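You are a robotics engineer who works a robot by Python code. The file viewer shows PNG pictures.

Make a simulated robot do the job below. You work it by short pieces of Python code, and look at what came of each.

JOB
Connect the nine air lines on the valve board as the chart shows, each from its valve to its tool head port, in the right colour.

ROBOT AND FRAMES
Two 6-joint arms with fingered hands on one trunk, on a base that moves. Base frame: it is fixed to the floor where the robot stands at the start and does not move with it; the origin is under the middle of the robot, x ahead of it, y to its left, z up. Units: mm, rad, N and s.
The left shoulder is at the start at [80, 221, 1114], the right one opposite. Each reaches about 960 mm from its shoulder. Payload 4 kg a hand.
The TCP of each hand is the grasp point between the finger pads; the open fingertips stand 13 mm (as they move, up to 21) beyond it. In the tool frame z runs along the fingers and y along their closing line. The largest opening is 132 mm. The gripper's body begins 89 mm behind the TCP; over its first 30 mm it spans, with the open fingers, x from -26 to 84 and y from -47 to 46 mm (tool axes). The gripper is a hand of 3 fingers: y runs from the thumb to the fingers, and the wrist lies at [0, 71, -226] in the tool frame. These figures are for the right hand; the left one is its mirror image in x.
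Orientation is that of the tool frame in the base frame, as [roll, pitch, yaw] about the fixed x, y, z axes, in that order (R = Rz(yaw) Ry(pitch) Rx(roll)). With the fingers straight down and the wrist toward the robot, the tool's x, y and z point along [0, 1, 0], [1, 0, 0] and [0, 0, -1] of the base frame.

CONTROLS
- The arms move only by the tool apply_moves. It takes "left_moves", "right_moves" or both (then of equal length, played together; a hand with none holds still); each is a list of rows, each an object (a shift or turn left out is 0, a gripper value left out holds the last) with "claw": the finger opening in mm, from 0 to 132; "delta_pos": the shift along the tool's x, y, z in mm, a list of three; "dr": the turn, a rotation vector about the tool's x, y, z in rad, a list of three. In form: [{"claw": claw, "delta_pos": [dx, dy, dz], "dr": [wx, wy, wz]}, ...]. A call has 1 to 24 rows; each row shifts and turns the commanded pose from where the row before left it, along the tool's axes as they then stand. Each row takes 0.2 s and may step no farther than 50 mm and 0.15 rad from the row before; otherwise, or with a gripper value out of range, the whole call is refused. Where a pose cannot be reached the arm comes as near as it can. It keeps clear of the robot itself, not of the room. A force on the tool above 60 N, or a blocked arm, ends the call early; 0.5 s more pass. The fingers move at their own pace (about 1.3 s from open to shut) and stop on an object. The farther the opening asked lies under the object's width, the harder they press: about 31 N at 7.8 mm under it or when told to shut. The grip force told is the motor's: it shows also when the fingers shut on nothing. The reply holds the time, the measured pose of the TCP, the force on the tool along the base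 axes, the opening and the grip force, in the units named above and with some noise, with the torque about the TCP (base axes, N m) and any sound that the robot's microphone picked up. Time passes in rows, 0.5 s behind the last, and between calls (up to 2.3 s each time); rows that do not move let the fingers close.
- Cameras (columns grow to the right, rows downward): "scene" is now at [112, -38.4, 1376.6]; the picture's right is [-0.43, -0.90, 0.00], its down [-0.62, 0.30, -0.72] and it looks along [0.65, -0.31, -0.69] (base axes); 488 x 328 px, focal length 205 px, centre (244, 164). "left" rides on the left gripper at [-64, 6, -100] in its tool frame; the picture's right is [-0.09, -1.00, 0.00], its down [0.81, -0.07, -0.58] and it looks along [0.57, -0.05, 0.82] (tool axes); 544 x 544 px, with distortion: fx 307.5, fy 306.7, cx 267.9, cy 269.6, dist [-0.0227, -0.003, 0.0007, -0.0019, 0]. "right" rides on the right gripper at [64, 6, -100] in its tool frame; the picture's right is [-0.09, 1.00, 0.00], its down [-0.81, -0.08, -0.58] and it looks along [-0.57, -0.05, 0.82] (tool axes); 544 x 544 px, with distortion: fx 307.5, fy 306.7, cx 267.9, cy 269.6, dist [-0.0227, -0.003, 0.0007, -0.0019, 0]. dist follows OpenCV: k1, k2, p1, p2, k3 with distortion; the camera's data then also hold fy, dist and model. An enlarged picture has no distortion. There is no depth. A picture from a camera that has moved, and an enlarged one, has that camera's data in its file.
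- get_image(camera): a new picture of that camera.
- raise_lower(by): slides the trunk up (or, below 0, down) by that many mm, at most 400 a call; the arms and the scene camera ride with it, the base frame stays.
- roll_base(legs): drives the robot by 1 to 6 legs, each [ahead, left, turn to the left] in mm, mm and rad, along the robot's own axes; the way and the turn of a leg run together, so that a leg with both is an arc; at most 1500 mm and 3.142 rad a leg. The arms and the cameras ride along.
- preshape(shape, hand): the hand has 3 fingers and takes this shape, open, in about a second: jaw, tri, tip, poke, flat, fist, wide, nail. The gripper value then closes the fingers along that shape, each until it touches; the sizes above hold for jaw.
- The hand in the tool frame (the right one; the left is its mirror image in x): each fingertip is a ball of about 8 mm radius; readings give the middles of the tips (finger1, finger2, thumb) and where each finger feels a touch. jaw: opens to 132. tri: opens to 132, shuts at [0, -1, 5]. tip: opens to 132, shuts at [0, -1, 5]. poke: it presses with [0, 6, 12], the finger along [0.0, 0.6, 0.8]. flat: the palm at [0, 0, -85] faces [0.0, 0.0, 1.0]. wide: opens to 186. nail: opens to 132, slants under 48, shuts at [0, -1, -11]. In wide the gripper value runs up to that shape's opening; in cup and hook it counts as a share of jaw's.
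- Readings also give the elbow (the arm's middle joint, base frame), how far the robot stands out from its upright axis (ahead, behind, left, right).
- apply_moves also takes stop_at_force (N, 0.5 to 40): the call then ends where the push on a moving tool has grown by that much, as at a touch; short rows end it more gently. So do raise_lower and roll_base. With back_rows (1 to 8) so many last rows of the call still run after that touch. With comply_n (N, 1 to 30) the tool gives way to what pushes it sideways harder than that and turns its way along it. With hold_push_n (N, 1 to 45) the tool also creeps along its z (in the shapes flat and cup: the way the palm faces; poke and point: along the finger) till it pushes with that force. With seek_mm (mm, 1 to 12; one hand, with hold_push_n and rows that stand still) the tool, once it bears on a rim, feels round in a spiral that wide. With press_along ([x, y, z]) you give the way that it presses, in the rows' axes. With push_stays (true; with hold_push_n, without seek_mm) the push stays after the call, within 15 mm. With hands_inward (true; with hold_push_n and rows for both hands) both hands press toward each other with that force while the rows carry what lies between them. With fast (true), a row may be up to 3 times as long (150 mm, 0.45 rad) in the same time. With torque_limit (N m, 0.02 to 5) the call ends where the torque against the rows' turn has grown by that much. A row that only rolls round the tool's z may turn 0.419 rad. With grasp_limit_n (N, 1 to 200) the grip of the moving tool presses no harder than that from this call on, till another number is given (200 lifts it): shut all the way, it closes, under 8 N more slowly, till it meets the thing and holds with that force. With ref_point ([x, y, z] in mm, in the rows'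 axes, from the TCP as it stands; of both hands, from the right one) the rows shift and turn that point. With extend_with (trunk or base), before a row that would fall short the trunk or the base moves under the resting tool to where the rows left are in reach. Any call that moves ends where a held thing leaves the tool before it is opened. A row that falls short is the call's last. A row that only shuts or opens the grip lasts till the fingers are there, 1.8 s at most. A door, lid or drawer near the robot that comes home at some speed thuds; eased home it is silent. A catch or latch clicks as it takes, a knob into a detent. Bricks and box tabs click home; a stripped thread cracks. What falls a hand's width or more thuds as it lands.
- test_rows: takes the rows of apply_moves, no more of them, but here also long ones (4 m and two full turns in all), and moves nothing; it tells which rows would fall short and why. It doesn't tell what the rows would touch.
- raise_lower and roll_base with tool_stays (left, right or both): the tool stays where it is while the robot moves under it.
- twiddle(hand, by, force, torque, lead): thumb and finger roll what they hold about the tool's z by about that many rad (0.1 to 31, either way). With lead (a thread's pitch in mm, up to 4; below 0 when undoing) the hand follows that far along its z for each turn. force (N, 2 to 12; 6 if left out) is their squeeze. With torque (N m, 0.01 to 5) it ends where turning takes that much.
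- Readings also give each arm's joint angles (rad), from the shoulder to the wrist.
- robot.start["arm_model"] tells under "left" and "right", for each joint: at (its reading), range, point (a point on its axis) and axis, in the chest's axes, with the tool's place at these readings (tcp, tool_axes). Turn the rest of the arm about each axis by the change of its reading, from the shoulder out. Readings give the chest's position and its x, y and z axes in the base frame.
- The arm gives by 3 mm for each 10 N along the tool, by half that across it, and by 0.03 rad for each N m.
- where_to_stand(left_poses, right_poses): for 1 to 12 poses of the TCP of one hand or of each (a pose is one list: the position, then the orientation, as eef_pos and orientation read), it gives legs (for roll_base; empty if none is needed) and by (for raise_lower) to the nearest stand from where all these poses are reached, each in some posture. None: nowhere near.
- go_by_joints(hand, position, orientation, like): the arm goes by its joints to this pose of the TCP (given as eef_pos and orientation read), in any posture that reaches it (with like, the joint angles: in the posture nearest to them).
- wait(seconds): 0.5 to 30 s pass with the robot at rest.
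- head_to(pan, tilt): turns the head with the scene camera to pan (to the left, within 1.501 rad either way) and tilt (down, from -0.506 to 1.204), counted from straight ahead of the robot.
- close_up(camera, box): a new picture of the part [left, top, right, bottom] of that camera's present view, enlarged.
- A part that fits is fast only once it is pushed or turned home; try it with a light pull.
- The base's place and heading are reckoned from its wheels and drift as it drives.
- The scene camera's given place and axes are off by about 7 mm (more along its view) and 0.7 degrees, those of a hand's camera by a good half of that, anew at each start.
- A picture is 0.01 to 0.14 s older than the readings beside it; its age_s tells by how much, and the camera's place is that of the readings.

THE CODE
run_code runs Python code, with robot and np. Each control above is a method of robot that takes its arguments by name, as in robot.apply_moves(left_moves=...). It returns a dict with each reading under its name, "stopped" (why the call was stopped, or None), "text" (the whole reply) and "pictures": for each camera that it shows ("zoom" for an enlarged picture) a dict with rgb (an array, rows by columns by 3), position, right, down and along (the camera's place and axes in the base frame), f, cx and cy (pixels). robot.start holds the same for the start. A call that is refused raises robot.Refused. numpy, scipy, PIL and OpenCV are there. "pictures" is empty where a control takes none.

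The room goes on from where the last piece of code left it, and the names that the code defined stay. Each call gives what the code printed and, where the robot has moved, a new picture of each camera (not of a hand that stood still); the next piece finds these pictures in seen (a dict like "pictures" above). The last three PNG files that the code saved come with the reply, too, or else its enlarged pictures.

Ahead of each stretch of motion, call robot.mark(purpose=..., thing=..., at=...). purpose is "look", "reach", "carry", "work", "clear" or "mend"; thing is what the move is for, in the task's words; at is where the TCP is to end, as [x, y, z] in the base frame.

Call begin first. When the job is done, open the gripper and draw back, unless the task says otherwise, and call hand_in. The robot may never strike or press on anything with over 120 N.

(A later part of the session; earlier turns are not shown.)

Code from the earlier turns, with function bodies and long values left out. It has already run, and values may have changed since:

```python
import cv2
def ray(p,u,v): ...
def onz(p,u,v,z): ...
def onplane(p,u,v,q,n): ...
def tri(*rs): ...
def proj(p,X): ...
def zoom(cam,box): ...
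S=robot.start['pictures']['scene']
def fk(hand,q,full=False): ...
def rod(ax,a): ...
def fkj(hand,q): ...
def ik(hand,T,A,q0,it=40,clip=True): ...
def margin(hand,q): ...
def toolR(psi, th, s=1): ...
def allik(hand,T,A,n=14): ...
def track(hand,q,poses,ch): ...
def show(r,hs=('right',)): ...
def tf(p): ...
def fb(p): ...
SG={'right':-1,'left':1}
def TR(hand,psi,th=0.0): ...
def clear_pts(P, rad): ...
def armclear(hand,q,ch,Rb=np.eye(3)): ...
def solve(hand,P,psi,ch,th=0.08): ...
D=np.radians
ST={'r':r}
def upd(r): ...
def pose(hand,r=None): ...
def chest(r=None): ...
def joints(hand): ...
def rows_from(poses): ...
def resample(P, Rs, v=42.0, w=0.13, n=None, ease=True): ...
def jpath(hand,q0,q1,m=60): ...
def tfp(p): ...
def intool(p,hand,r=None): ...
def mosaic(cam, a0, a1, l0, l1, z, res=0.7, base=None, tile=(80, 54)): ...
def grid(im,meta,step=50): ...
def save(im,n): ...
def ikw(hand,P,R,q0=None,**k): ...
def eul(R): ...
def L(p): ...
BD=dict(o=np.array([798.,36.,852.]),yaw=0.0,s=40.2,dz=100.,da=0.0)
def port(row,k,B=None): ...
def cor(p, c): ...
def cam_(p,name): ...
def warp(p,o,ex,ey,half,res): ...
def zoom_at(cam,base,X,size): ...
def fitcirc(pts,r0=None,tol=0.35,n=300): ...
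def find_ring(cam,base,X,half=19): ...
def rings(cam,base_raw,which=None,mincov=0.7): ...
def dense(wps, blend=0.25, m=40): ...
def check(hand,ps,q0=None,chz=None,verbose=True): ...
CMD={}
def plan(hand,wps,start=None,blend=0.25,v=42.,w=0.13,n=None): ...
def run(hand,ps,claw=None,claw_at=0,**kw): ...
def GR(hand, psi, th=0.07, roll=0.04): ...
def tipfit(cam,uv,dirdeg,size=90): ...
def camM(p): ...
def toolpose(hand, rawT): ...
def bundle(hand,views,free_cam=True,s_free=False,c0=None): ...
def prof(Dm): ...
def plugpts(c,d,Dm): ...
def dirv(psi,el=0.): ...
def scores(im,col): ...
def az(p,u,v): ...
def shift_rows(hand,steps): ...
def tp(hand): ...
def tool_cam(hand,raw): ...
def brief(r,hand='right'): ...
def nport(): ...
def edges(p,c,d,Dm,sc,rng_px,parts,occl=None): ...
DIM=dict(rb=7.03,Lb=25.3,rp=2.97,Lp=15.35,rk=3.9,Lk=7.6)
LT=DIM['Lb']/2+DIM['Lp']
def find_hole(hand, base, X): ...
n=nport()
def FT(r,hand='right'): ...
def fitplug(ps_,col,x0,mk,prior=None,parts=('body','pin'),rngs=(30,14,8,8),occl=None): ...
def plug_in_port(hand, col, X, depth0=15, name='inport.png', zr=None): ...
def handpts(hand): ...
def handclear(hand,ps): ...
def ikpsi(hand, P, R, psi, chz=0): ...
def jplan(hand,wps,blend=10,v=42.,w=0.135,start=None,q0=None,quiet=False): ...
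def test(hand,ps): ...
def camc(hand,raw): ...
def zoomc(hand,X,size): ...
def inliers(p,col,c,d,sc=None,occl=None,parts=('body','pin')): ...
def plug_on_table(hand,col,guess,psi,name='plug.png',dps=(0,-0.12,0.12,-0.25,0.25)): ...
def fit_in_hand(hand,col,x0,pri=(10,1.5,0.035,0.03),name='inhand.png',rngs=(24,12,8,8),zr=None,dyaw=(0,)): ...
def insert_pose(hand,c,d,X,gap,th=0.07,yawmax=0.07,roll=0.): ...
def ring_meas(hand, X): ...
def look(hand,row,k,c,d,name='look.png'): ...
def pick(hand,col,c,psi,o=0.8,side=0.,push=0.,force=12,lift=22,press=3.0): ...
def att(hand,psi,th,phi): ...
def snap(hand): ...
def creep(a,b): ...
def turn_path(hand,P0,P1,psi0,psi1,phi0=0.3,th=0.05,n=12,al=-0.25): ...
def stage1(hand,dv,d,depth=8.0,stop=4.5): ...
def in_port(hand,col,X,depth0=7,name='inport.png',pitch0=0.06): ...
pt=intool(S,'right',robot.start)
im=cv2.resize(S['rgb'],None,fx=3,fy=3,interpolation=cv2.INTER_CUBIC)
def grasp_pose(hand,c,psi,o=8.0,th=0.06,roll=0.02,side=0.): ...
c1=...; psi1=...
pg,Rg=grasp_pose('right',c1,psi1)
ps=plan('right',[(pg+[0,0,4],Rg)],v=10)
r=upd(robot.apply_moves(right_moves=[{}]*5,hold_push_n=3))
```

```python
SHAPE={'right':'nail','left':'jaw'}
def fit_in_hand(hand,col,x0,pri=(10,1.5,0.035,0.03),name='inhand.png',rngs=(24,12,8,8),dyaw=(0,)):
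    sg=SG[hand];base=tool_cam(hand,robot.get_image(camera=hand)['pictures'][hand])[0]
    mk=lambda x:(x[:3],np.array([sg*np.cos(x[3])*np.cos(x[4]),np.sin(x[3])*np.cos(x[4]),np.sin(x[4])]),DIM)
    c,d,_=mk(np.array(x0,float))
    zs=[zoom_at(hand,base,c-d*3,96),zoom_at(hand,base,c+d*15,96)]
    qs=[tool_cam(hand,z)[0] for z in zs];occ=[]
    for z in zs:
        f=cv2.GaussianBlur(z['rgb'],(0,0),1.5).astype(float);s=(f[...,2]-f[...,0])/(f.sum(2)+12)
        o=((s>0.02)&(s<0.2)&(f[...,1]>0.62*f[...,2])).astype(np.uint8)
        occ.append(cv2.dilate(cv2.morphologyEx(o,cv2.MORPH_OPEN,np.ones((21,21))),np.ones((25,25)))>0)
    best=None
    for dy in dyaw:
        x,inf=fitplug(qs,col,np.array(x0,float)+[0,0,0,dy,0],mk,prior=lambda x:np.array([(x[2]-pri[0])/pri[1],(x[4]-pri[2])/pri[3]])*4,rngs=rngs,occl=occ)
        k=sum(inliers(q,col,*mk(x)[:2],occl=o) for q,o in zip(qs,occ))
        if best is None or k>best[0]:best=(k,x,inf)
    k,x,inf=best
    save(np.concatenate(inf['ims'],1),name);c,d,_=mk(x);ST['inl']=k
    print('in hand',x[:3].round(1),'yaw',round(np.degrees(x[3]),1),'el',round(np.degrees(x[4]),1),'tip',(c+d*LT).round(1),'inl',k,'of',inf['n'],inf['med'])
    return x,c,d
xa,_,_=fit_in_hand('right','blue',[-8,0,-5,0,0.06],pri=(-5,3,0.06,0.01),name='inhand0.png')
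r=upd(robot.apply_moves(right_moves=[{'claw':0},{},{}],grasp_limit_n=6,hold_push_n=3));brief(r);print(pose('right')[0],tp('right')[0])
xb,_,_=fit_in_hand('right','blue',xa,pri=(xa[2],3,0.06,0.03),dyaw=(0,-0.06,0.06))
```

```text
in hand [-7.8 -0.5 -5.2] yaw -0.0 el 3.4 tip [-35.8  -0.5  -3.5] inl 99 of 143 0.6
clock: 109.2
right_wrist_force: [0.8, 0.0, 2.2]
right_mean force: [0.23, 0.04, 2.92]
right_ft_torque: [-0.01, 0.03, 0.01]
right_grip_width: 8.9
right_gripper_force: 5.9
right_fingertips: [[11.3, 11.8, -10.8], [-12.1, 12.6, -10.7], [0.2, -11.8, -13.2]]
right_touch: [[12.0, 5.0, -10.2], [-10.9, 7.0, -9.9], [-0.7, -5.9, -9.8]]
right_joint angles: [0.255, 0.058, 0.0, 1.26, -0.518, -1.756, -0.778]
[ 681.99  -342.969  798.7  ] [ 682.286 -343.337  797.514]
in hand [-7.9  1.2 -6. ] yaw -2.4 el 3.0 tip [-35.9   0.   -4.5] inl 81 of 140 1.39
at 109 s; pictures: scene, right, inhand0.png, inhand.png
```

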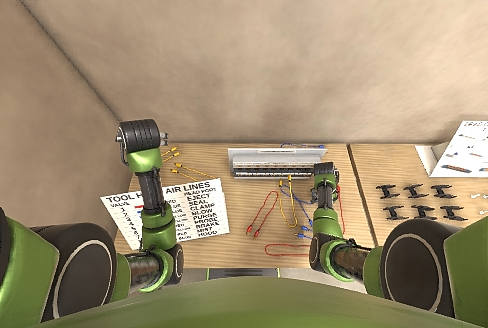

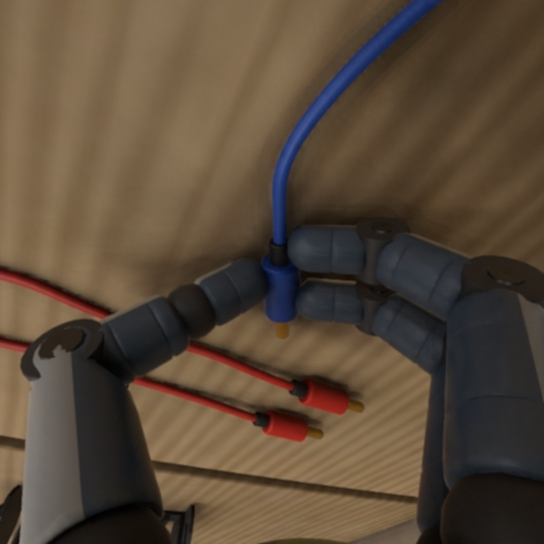

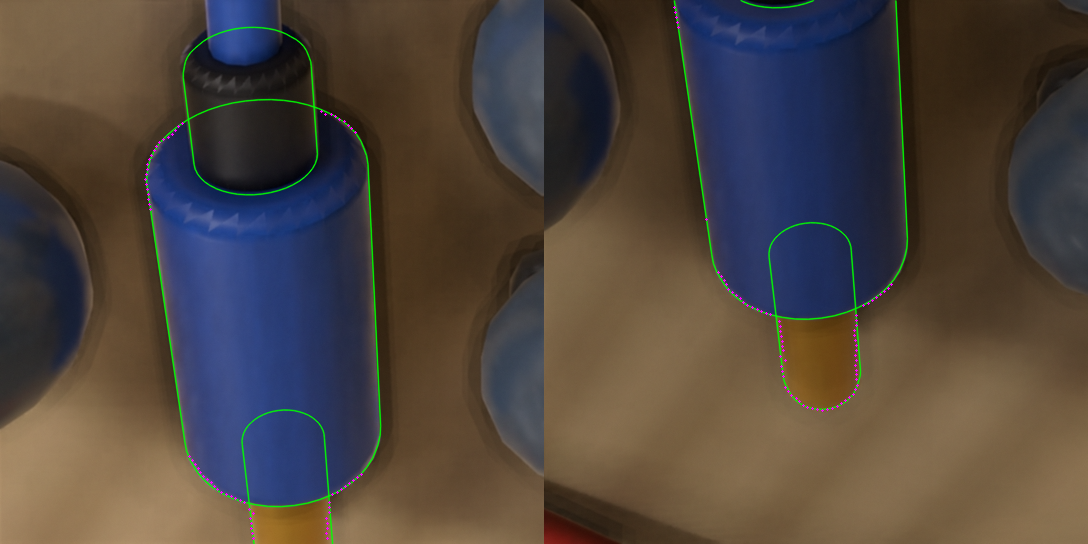

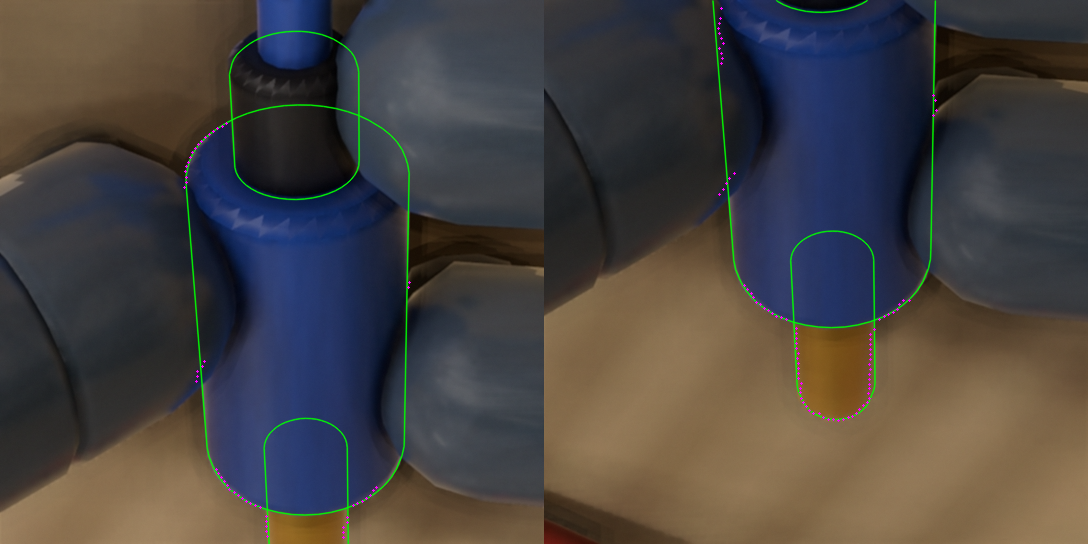

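```python
def snap(hand):
    cx=278 if hand=='right' else 272
    return zoom(hand,[cx-60,230,cx+60,350])['rgb']
s0=snap('right');xh=xb;ch_=xh[:3];dh=np.array([-np.cos(xh[3])*np.cos(xh[4]),np.sin(xh[3]),np.sin(xh[4])])
CMD['right']=(np.r_[pg[:2],797.6],Rg)
BD['o'][2]=846.0;BD['o'][1]=41.7
pi_,Ri=insert_pose('right',ch_,dh,port(0,9),7.0,th=0.06)
robot.mark(purpose='carry',thing='blue air line to valve 9',at=L(pi_))
ps=plan('right',[(pg+[0,0,22],Rg)],v=8);r=run('right',ps);brief(r)
if not r['stopped']:
    s1=snap('right')
    ps=jplan('right',[(pi_+[-22,-4,2],Ri,0.0),(pi_,Ri)],v=25)
    r=run('right',ps);brief(r)
if not r['stopped']:
    s2=snap('right');save(np.concatenate([s0,s1,s2],1),'snap.png')
    xh,ch_,dh=fit_in_hand('right','blue',xh,pri=(xh[2],1.5,xh[4],0.05))
    dv,Xc=look('right',0,9,ch_,dh)
```

```text
clock: 110.5
right_wrist_force: [-0.5, -0.2, 0.2]
right_ft_torque: [0.0, 0.01, -0.01]
right_grip_width: 8.8
right_gripper_force: 5.9
right_fingertips: [[11.3, 11.8, -10.8], [-12.1, 12.6, -10.7], [0.2, -11.8, -13.2]]
right_touch: [[11.9, 5.9, -9.9], [-11.3, 7.0, -9.8], [-0.1, -6.1, -10.8]]
right_joint angles: [0.255, 0.033, 0.0, 1.358, -0.527, -1.819, -0.815]
rows 10 margin 0.19 err 0.1 arm {'wall': 230, 'board': 15, 'chart': 275, 'table': 130} hand {'table': 10, 'wall': 237, 'chart': 340, 'board': 21} end q [ 0.02  0.    1.43 -0.71 -1.38 -1.49]
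clock: 113.1
right_wrist_force: [0.1, -0.6, -0.6]
right_ft_torque: [0.0, 0.0, 0.0]
right_grip_width: 8.4
right_gripper_force: 6.0
right_fingertips: [[11.4, 10.7, -11.9], [-12.1, 12.6, -10.7], [-0.3, -12.5, -11.6]]
right_touch: [[11.9, 4.7, -11.0], [-10.6, 6.8, -9.4], [0.1, -5.7, -10.0]]
right_joint angles: [0.017, 0.002, 0.0, 1.442, -0.71, -1.391, -1.487]
in hand [-8.2  0.9 -4.8] yaw -2.3 el 2.5 tip [-36.1  -0.2  -3.6] inl 75 of 118 0.49
ring off [ 0.  -0.4  2.1] r 9.438 cov 0.94 range diff -0.3
port - tip [ 6.6 -0.1  3.1] port [ 793.  -278.7  848.2]
at 113 s; pictures: scene, right, snap.png, inhand.png, look.png
```

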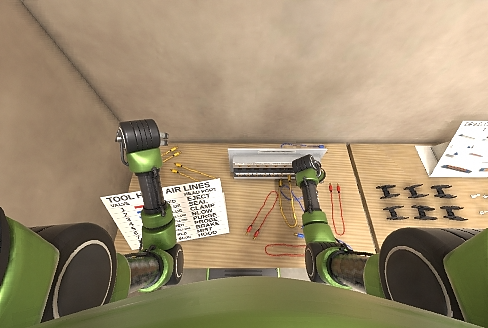

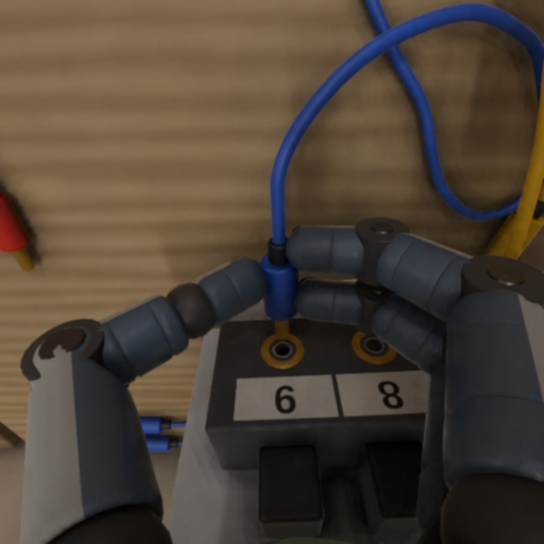

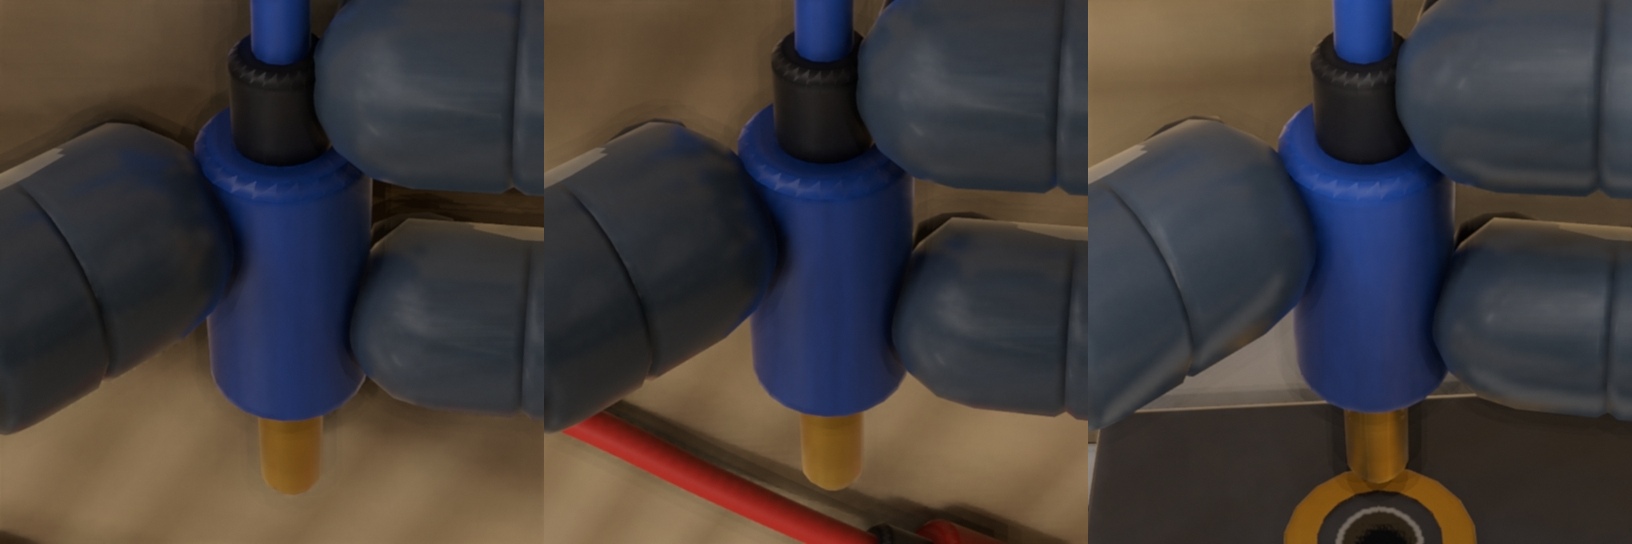

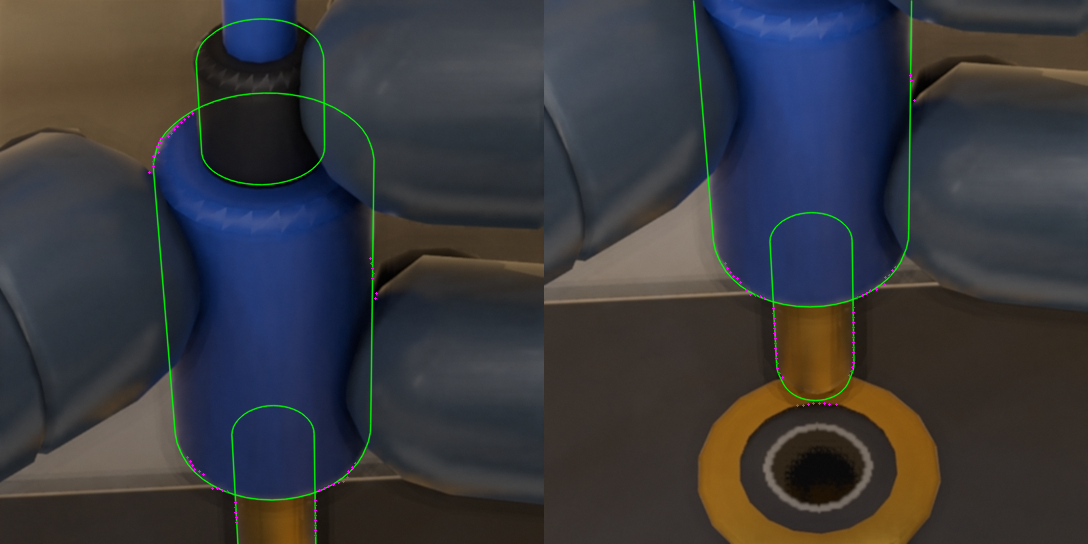

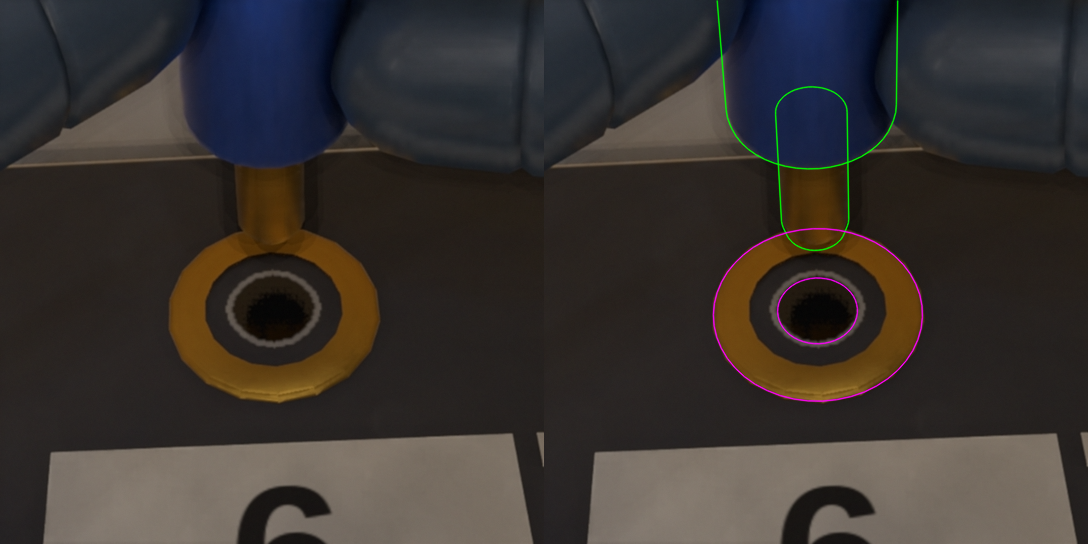

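```python
robot.mark(purpose='work',thing='blue air line into valve 9',at=L(Xc+[-21,0,-6]))
dv2=dv+[0,0,0.6]
r=stage1('right',dv2,np.array([-1,-0.04,0.07]),depth=8.5,stop=3.5)
x,X1=in_port('right','blue',Xc,pitch0=0.0)
```

```text
stopped in row 9 (right hand): the force on the tool changed by as much as was asked; the commanded pose now lies on the row's line, as far along as the tool got
F (array([-0.811, -0.439, -0.1  ]), array([-0.014,  0.048, -0.04 ])) grip 8.3 5.6 [[12.0, 5.4, -10.5], [-10.5, 7.3, -10.0], [-0.6, -5.4, -10.1]] cmd [ 762.898 -278.878  842.398] meas [ 762.113 -278.5    842.8  ]
ring (array([ 793.4, -277.5,  847.5]), 0.78) depth 5.2 yaw,pitch [-0.1 -0.4] [-0.   0.1] inl 36 41
at 116 s; pictures: scene, right, inport.png
```

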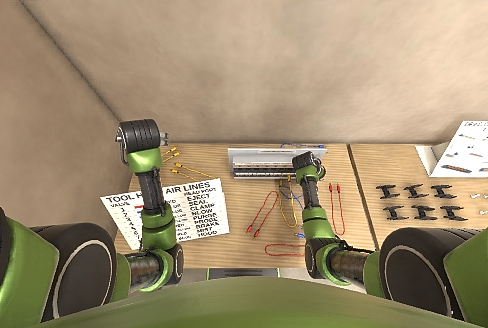

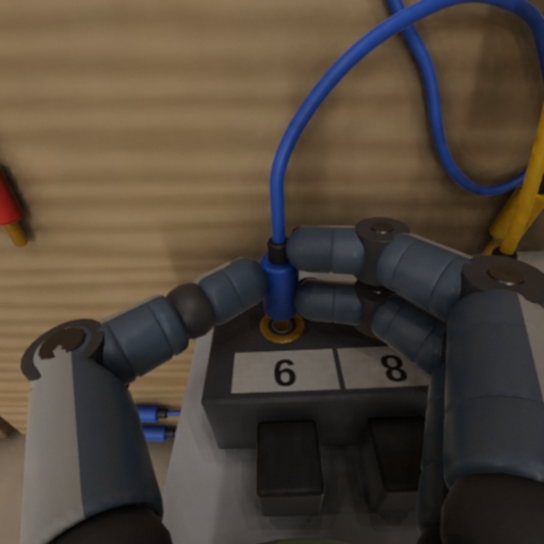

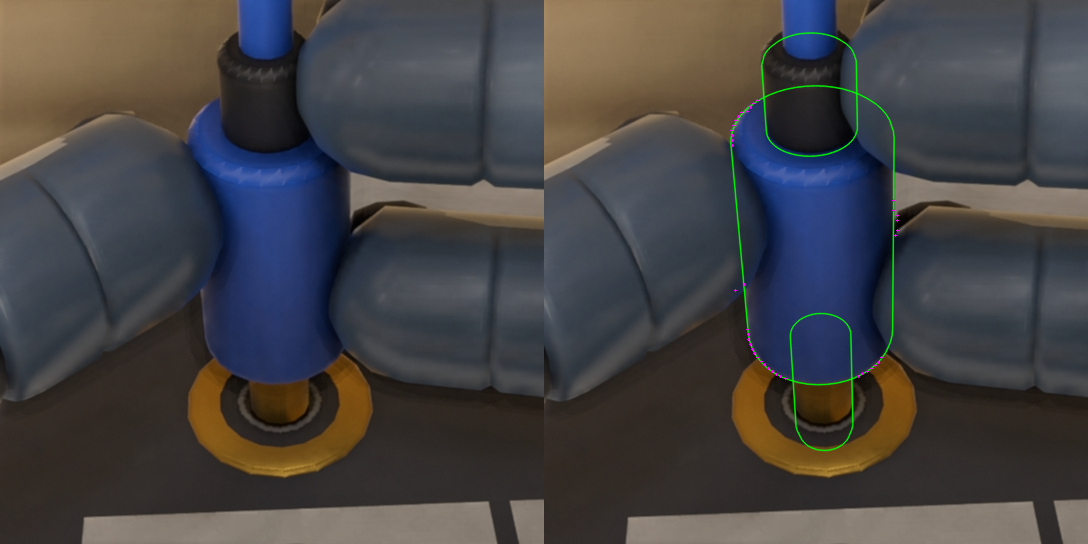

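```python
T,A=CMD['right'];steps=[n*1.5]*5
rows=shift_rows('right',steps);rows[0]['claw']=0
r=upd(robot.apply_moves(right_moves=rows,stop_at_force=7,grasp_limit_n=12))
CMD['right']=((pose('right')[0]+tp('right')[0])/2,A) if r['stopped'] else (T+np.sum(steps,0),A)
brief(r);print(FT(r),CMD['right'][0],pose('right')[0])
x,X1=in_port('right','blue',Xc,pitch0=0.0)
```

```text
clock: 117.0
right_wrist_force: [-5.9, 1.8, -0.6]
right_ft_torque: [-0.05, -0.07, 0.03]
right_grip_width: 8.2
right_gripper_force: 11.8
right_fingertips: [[11.4, 10.7, -11.9], [-12.3, 11.5, -10.8], [-0.4, -11.6, -12.2]]
right_touch: [[10.1, 4.7, -9.3], [-11.3, 7.3, -10.2], [1.0, -4.8, -11.6]]
right_joint angles: [0.019, 0.045, 0.0, 1.4, -0.709, -1.389, -1.499]
(array([-6.167,  0.118, -0.6  ]), array([-0.029, -0.081,  0.03 ])) [ 770.398 -278.802  842.398] [ 766.289 -278.561  841.   ]
ring (array([ 794.1, -277.4,  850.6]), 0.64) depth 8.8 yaw,pitch [-1.5 -0.8] [-0.  -0.1] inl 32 41
at 117 s; pictures: scene, right, inport.png
```

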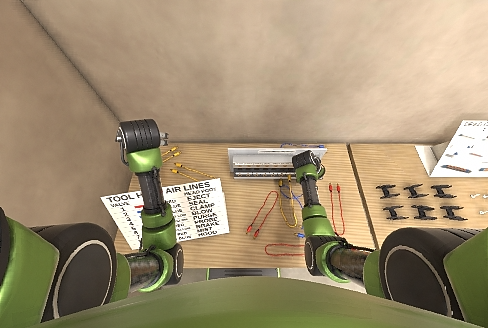

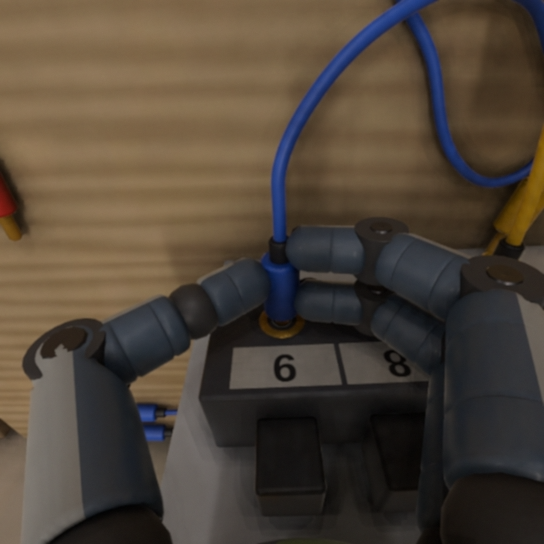

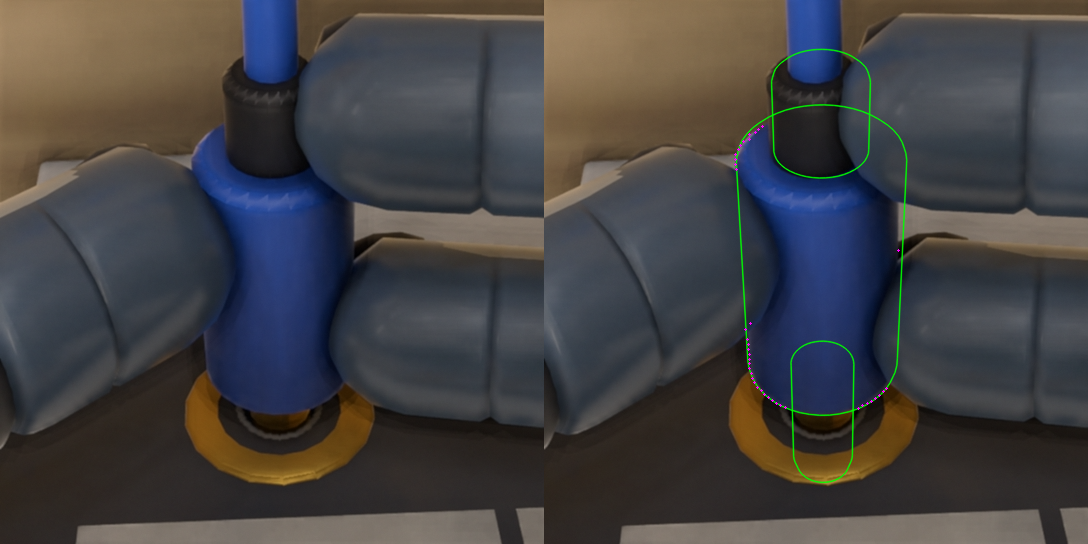

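```python
T,A=CMD['right'];steps=[n*1.5]*7
rows=shift_rows('right',steps);rows[0]['claw']=0
r=upd(robot.apply_moves(right_moves=rows+[{},{}],stop_at_force=12,grasp_limit_n=22))
CMD['right']=((pose('right')[0]+tp('right')[0])/2,A) if r['stopped'] else (T+np.sum(steps,0),A)
brief(r);print(FT(r),CMD['right'][0],pose('right')[0])
s1=snap('right')
```

```text
clock: 119.0
right_wrist_force: [-15.3, 5.4, 2.4]
right_mean force: [-16.01, 5.49, 1.76]
right_ft_torque: [-0.11, -0.39, 0.07]
right_grip_width: 8.1
right_gripper_force: 5.0
right_fingertips: [[11.8, 11.7, -10.7], [-11.8, 13.5, -10.5], [-0.2, -11.5, -12.6]]
right_touch: [[8.1, 5.8, -4.3], [-10.8, 7.0, -8.4], [0.3, -4.5, -9.1]]
right_joint angles: [0.019, 0.065, 0.0, 1.375, -0.71, -1.381, -1.494]
heard: snap
(array([-16.901,   0.902,   1.76 ]), array([ 0.001, -0.405,  0.07 ])) [ 780.897 -278.696  842.398] [ 772.456 -279.407  842.4  ]
at 119 s; pictures: scene, right, 361_zoom.png
```

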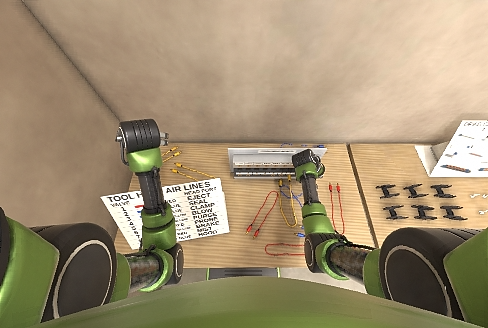

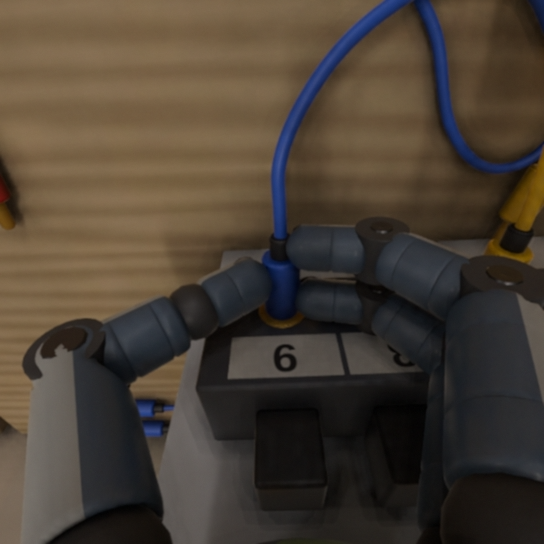

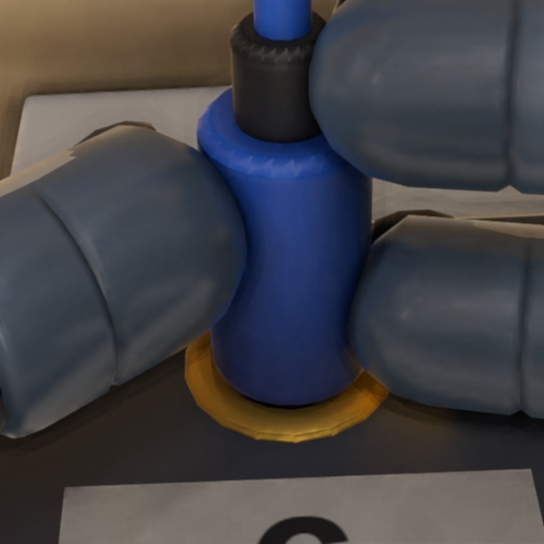

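```python
def pull(hand,F0,want=3.5):
    n=nport();back=F0*0.55+want*0.55;k=max(2,int(np.ceil(back/3.5)))
    rows=shift_rows(hand,[-n*back/k]*k)+[{},{},{}]
    r=upd(robot.apply_moves(**{hand+'_moves':rows},grasp_limit_n=14))
    T,A=CMD[hand];CMD[hand]=(T-n*back,A)
    print('pull',FT(r,hand)[0],'grip',r[hand+'_gripper_force'],r[hand+'_grip_width'],'cmd',CMD[hand][0],'meas',pose(hand)[0],r['stopped'],r.get('heard'))
    return r
r=pull('right',16.9);s2=snap('right');save(np.concatenate([s1,s2],1),'snap.png')
```

```text
pull [1.689 0.605 0.65 ] grip 5.1 7.8 cmd [ 769.678 -278.81   842.398] meas [ 771.606 -277.881  844.3  ] None None
at 121 s; pictures: scene, snap.png
```

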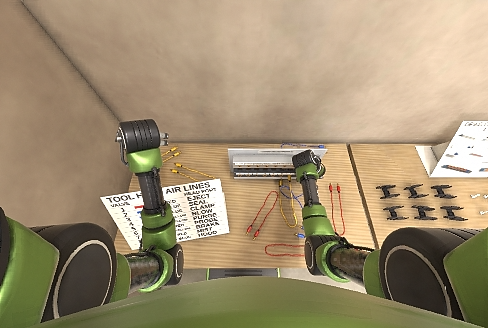

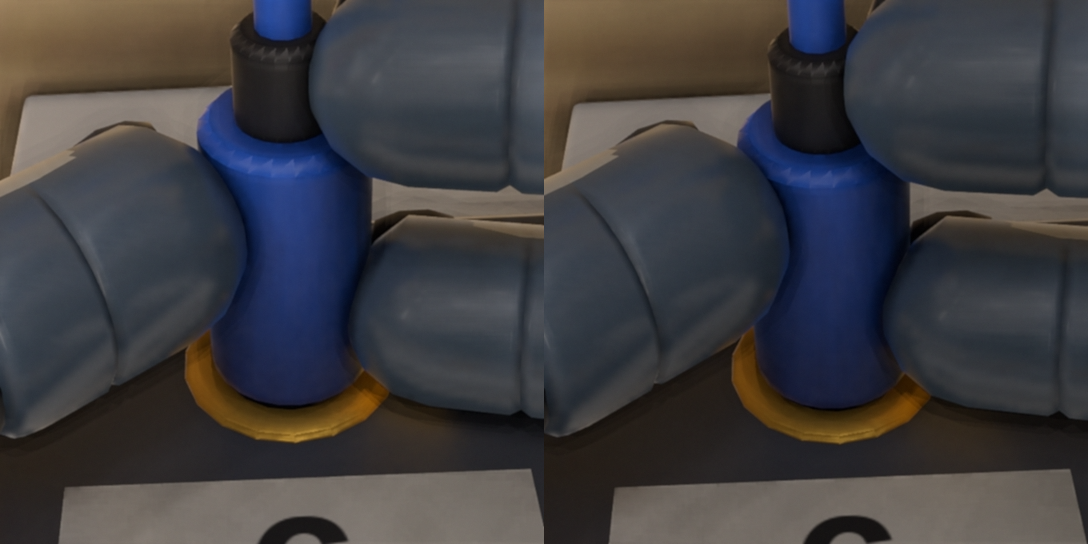

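```python
za=zoom('right',[280,180,544,444]);zb_=zoom('right',[10,220,274,484]);qa=tool_cam('right',za)[0];qb=tool_cam('right',zb_)[0]
def ov(q,pts):
    im=q['rgb'].copy()
    for P,r_ in pts:
        u=proj(q,P)[0];d=np.linalg.norm(np.array(P)-q['position']);cv2.circle(im,tuple(int(v) for v in u),int(r_*q['f']/d),(0,255,0),1)
    return im
base=tool_cam('right',robot.get_image(camera='right')['pictures']['right'])[0];E1=np.array([1.,0,0])
G={}
for n_,uv,x_ in [('f1 j2',(382,229),21),('f2 j2',(372,291),-3),('f1 j1',(508,271),23),('th j2',(190,308),0),('th j1',(58,340),12)]:
    G[n_]=onplane(base,*uv,[x_,0,0],E1);print(n_,G[n_])
pts=[([12,11,-11],8),([-12,12,-11],8),([12,*G['f1 j2'][1:]],8.5),([-12,*G['f2 j2'][1:]],8.5),([12,*G['f1 j1'][1:]],11),([0,-12,-12.4],9),([0,*G['th j2'][1:]],9.5),([0,*G['th j1'][1:]],12)]
save(np.concatenate([ov(qb,pts),ov(qa,pts)],1),'hand.png')
```

```text
f1 j2 [ 21.     31.618 -19.339]
f2 j2 [ -3.     31.547 -17.881]
f1 j1 [ 23.     50.018 -45.655]
th j2 [  0.    -28.387 -23.349]
th j1 [ 12.    -54.047 -45.881]
at 121 s; pictures: hand.png
```

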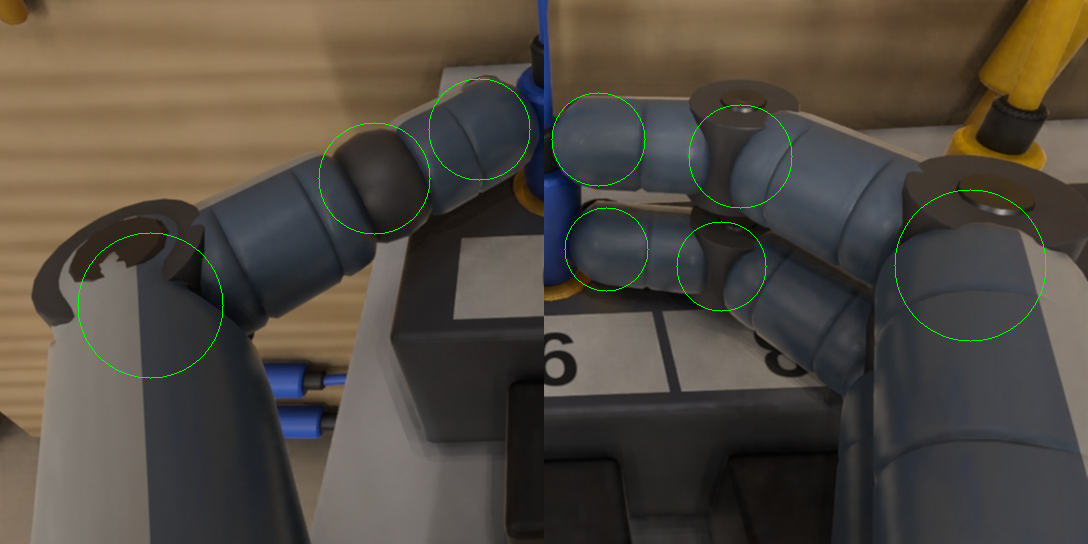

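```python
def fit_in_hand(hand,col,x0,sig=(5,0.5,0.01),name='inhand.png',rngs=(24,12,8,8),dyaw=(0,),mean=None):
    # sig: prior widths of x, z, elevation about mean (default x0)
    sg=SG[hand];base=tool_cam(hand,robot.get_image(camera=hand)['pictures'][hand])[0];x0=np.array(x0,float);mean=x0 if mean is None else mean
    mk=lambda x:(x[:3],np.array([sg*np.cos(x[3])*np.cos(x[4]),np.sin(x[3])*np.cos(x[4]),np.sin(x[4])]),DIM)
    c,d,_=mk(x0)
    zs=[zoom_at(hand,base,c-d*3,100),zoom_at(hand,base,c+d*15,100)]
    qs=[tool_cam(hand,z)[0] for z in zs];occ=[]
    for z in zs:
        f=cv2.GaussianBlur(z['rgb'],(0,0),1.5).astype(float);s=(f[...,2]-f[...,0])/(f.sum(2)+12)
        o=((s>0.035)&(s<0.2)&(f[...,1]>0.62*f[...,2])).astype(np.uint8)
        occ.append(cv2.dilate(cv2.morphologyEx(o,cv2.MORPH_OPEN,np.ones((25,25))),np.ones((21,21)))>0)
    best=None
    for dy in dyaw:
        x,inf=fitplug(qs,col,x0+[0,0,0,dy,0],mk,prior=lambda x:np.array([(x[0]-mean[0])/sig[0],(x[2]-mean[2])/sig[1],(x[4]-mean[4])/sig[2]])*8,rngs=rngs,occl=occ)
        k=sum(inliers(q,col,*mk(x)[:2],occl=o) for q,o in zip(qs,occ))
        if best is None or k>best[0]:best=(k,x,inf)
    k,x,inf=best
    save(np.concatenate(inf['ims'],1),name);c,d,_=mk(x);ST['inl']=k
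    print('in hand',x[:3].round(1),'yaw',round(np.degrees(x[3]),1),'el',round(np.degrees(x[4]),1),'tip',(c+d*LT).round(1),'inl',k,'of',inf['n'],inf['med'])
    return x,c,d
def release(hand,wps,claw=22,**kw):
    T,A=CMD[hand]
    ps=jplan(hand,[(T+[-4,0,22],A)]+wps,**kw)
    return ps
c1=np.array([743,-403,803.8]);psi1=D(-3);pg,Rg=grasp_pose('right',c1,psi1)
robot.mark(purpose='clear',thing='blue air line in valve 9',at=L(CMD['right'][0]+[-4,0,22]))
r=upd(robot.apply_moves(right_moves=[{'claw':22}]))
ps=release('right',[(pg+[0,30,62],Rg),(pg+[0,0,34],Rg)])
robot.mark(purpose='reach',thing='red air line, first plug',at=L(pg))
if ST['info']['margin']>0.02:
    r=run('right',ps);print(pose('right')[0],CMD['right'][0])
    c1,psi1=plug_on_table('right','red',c1,psi1)
    c2,psi2=plug_on_table('right','red',c1+[0,-37,0],psi1,name='plug2.png')
```

```text
rows 6 margin 0.58 err 0.1 arm {'wall': 206, 'board': -9, 'chart': 274, 'table': 151} hand {'table': 21, 'wall': 222, 'chart': 347, 'board': 5} end q [ 0.35  0.05  1.37 -0.67 -1.22 -1.67]
[ 734.561 -403.916  832.9  ] [ 735.453 -402.164  832.5  ]
plug [ 746.025 -405.778] -3.8 inl 96 of 113 0.35
plug [ 742.957 -443.633] -3.4 inl 72 of 79 0.42
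at 124 s; pictures: scene, right, plug.png, plug2.png
```

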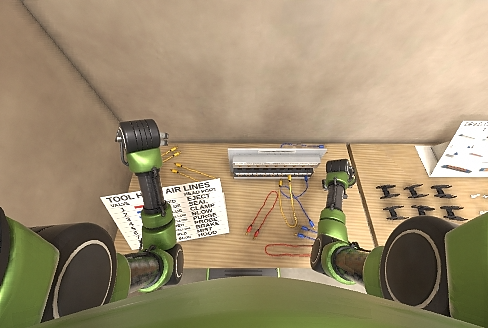

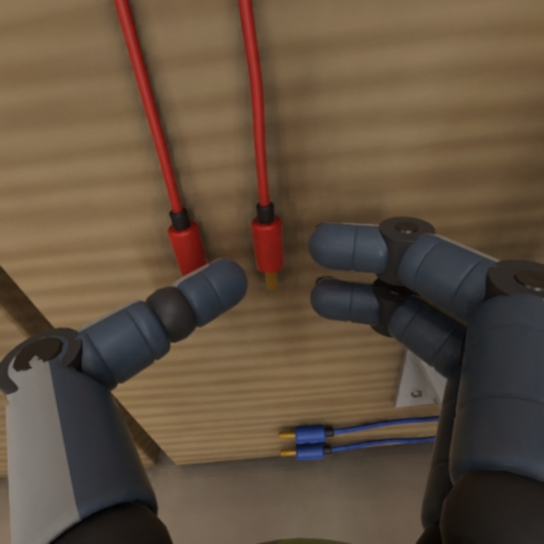

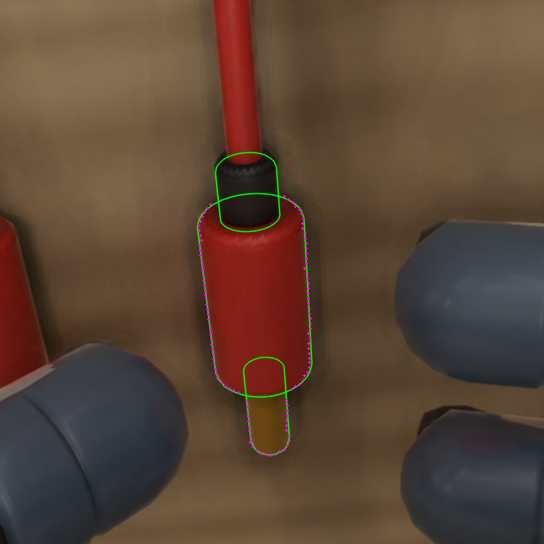

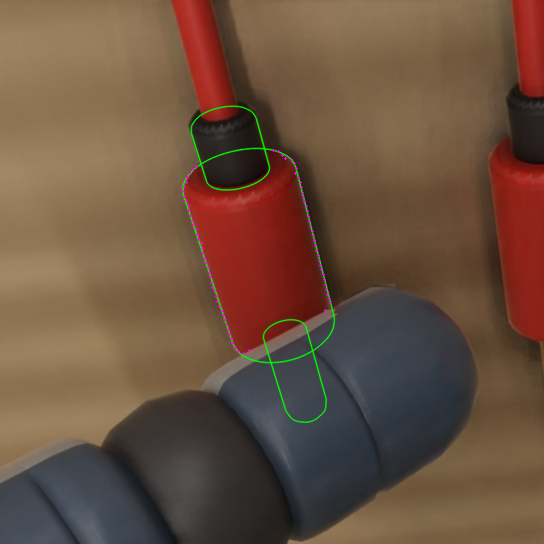

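```python
def pick(hand,col,c,psi,o=8.0,side=0.,force=6.5,th=0.06,roll=0.0):
    pg,Rg=grasp_pose(hand,c,psi,o=o,side=side,th=th,roll=roll)
    z0=CMD[hand][0][2]-pg[2]
    ps=plan(hand,[(pg+[0,0,min(17,z0-2)],Rg),(pg+[0,0,2.0],Rg)],v=14,blend=0.05)
    r=run(hand,ps)
    if r['stopped']:return None
    for i in range(3):
        r=upd(robot.apply_moves(**{hand+'_moves':[{}]*3},hold_push_n=3));print('down',r[hand+'_eef_pos'][2],r.get(hand+'_touch'),FT(r,hand)[0])
        if r.get(hand+'_touch') or tf(r[hand+'_wrist_force'])[2]>2.2:break
    CMD[hand]=(np.r_[pg[:2],797.0],Rg)
    xa,_,_=fit_in_hand(hand,col,[SG[hand]*o,side-0.3,-5.3,0,th],sig=(5,3,0.005),name='inhand0.png')
    if xa[2]>-2.5: print('too high on the plug');return None
    r=upd(robot.apply_moves(**{hand+'_moves':[{'claw':0},{}]},grasp_limit_n=force,hold_push_n=3));print('shut',r[hand+'_grip_width'],r[hand+'_gripper_force'],r[hand+'_fingertips'],r.get(hand+'_touch'),r[hand+'_eef_pos'][2])
    zb0=-5.9+(xa[2]+5.3)*0.4
    return fit_in_hand(hand,col,[xa[0],0.6,zb0,-0.02,th],sig=(3,0.3,0.005),dyaw=(0,-0.06,0.06))
def carry(hand,wps,lift=18,**kw):
    T,A=CMD[hand]
    p1=plan(hand,[(T+[0,0,lift],A)],v=9)[:-1]
    p1=[(T,A),(T+[0,0,4],A),(T+[0,0,11],A)]
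    p2=jplan(hand,[(T+[0,0,lift+6],A)]+wps,start=p1[-1],**kw)
    return p1+p2[1:]
def insert_pose(hand,x,X,gap,yawmax=0.06,roll=0.,creep=(0.7,0.015),thmin=0.06):
    sg=SG[hand];el=x[4]+creep[1];c=x[:3]+[0,0,creep[0]];d=np.array([sg*np.cos(x[3])*np.cos(el),np.sin(x[3])*np.cos(el),np.sin(el)])
    n=nport();R0=TR(hand,BD['yaw'],max(el,thmin));v=R0@d;yw=np.arctan2(v[1],v[0])-BD['yaw']
    R=rod(n,roll)@rod(np.array([0,0,1.]),-np.clip(yw*0.8,-yawmax,yawmax))@R0
    return X-n*gap-R@(c+d*LT),R
H_=pick('right','red',c1,psi1,side=-1.3)
if H_:
    xh=H_[0];BD['o'][2]=846.8
    pi_,Ri=insert_pose('right',xh,port(0,8),12.0,roll=0.07);print('fingers up?',Ri@[0,30,0])
    ps=carry('right',[([733,-380,868],Ri),(pi_+[-8,-25,30],Ri),(pi_+[-3,0,16],Ri),(pi_,Ri)],v=36,blend=6)
    print(np.array([p for p,R in ps]))
```

```text
down 798.1 [None, None, [5.2, -18.9, -1.6]] [ 0.025 -0.087  0.15 ]
in hand [-7.1 -0.7 -5.8] yaw 0.0 el 3.4 tip [-35.   -0.7  -4.1] inl 314 of 322 0.21
shut 8.2 6.6 [[12.3, 11.4, -11.5], [-11.6, 11.5, -11.8], [0.3, -12.7, -12.8]] [[10.3, 4.7, -10.2], [-11.6, 5.7, -9.9], [-0.8, -6.1, -10.0]] 797.6
in hand [-7.5  0.4 -6.1] yaw -3.2 el 3.4 tip [-35.4  -1.1  -4.5] inl 162 of 191 0.63
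fingers up? [-1.627 29.882  2.096]
rows 8 margin 0.55 err 0.1 arm {'wall': 233, 'board': 18, 'chart': 249, 'table': 117} hand {'table': 10, 'wall': 243, 'chart': 303, 'board': 24} end q [-0.05 -0.02  1.48 -0.64 -1.42 -1.46]
[[ 738.568 -403.677  797.   ]
 [ 738.568 -403.677  801.   ]
 [ 738.568 -403.677  808.   ]
 [ 738.067 -401.715  821.651]
 [ 735.469 -390.665  846.719]
 [ 733.521 -366.585  868.089]
 [ 734.866 -332.166  869.178]
 [ 736.248 -297.739  870.006]
 [ 738.192 -263.473  868.751]
 [ 742.879 -241.512  853.947]
 [ 745.666 -238.753  840.803]]
at 128 s; pictures: scene, right, inhand0.png, inhand.png
```

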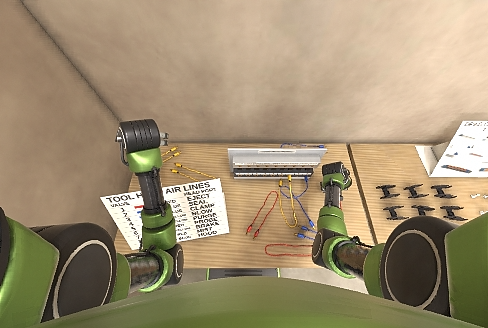

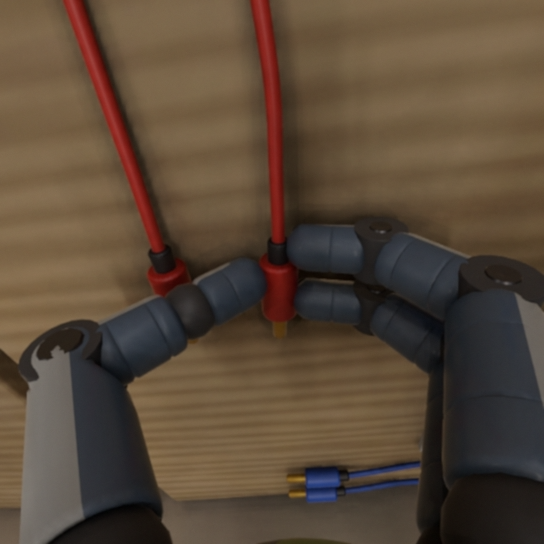

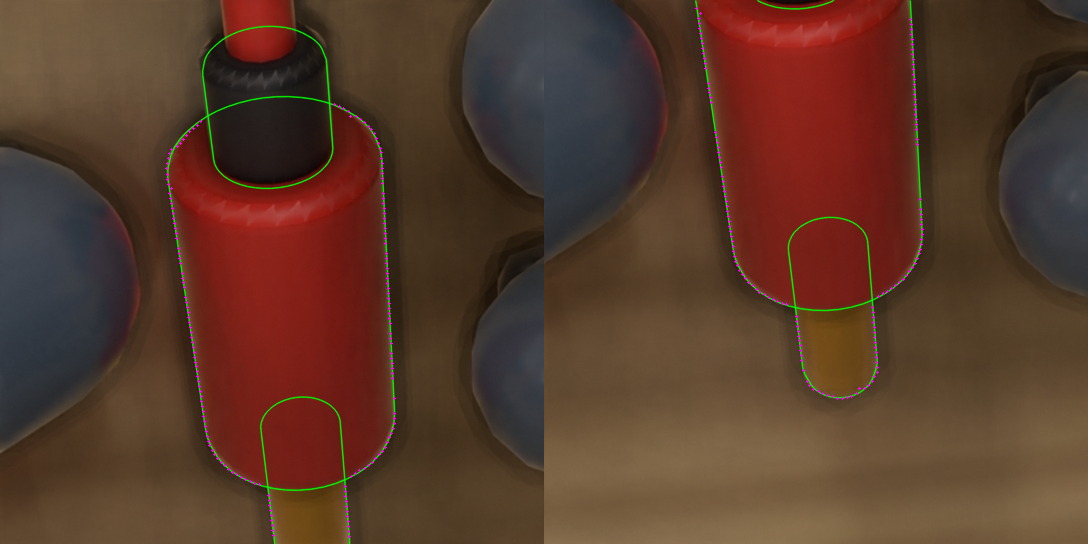

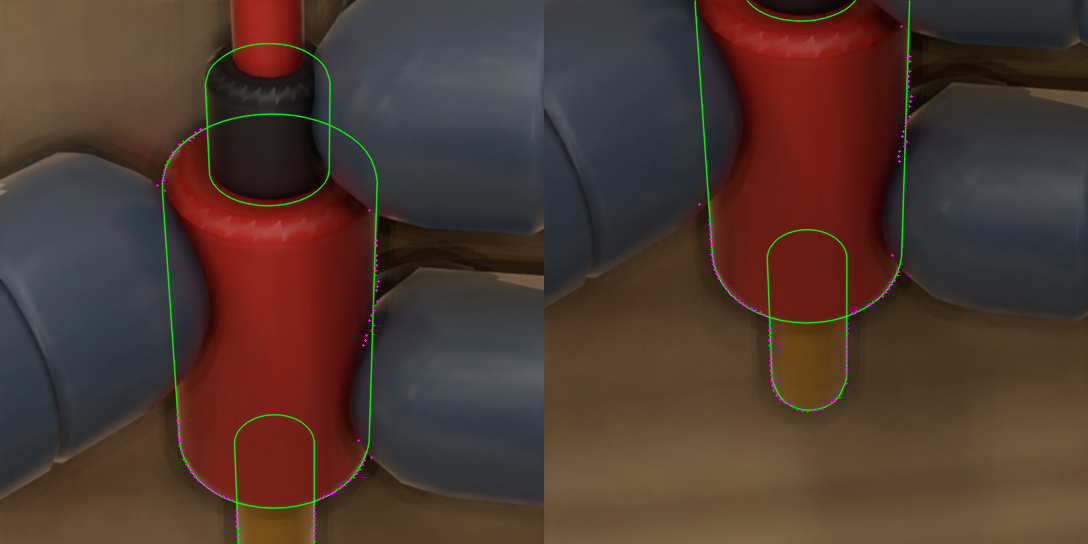

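```python
def arrive(hand,col,row,k,xh):
    x,c,d=fit_in_hand(hand,col,xh+[0,0,0.6,0,0.01],sig=(0.3,3,0.05),mean=xh,dyaw=(0,-0.05,0.05))
    dv,Xc=look(hand,row,k,c,d);print('world pitch',np.degrees((CMD[hand][1]@d)[2]).round(1),'yaw',np.degrees((CMD[hand][1]@d)[1]-BD['yaw']).round(1))
    return x,c,d,dv,Xc
ps=carry('right',[([733,-380,868],Ri),(pi_+[-8,-22,30],Ri),(pi_+[-3,0,18],Ri),(pi_,Ri)],v=30,blend=6)
robot.mark(purpose='carry',thing='red air line to valve 8',at=L(pi_))
r=run('right',ps);brief(r)
if not r['stopped']: xh,ch_,dh,dv,Xc=arrive('right','red',0,8,H_[0])
```

```text
rows 10 margin 0.55 err 0.1 arm {'wall': 233, 'board': 18, 'chart': 249, 'table': 117} hand {'table': 7, 'wall': 243, 'chart': 302, 'board': 24} end q [-0.05 -0.02  1.48 -0.64 -1.42 -1.46]
clock: 130.4
right_wrist_force: [0.4, -0.5, -0.1]
right_ft_torque: [0.0, -0.02, -0.03]
right_grip_width: 8.2
right_gripper_force: 6.4
right_fingertips: [[12.3, 11.4, -11.5], [-11.6, 11.5, -11.8], [0.3, -12.7, -12.8]]
right_touch: [[11.3, 4.8, -9.8], [-10.8, 5.9, -10.0], [0.5, -6.4, -11.2]]
right_joint angles: [-0.042, -0.026, 0.0, 1.492, -0.637, -1.419, -1.466]
in hand [-7.5  0.6 -5.9] yaw -3.7 el 2.9 tip [-35.4  -1.2  -4.5] inl 121 of 161 1.0
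ring off [-0.   2.1  1.2] r 9.394 cov 0.92 range diff 0.4
port - tip [12.2  2.4 -0.1] port [ 792.9 -236.2  847.9]
world pitch 1.3 yaw -1.3
at 130 s; pictures: scene, right, inhand.png, look.png
```

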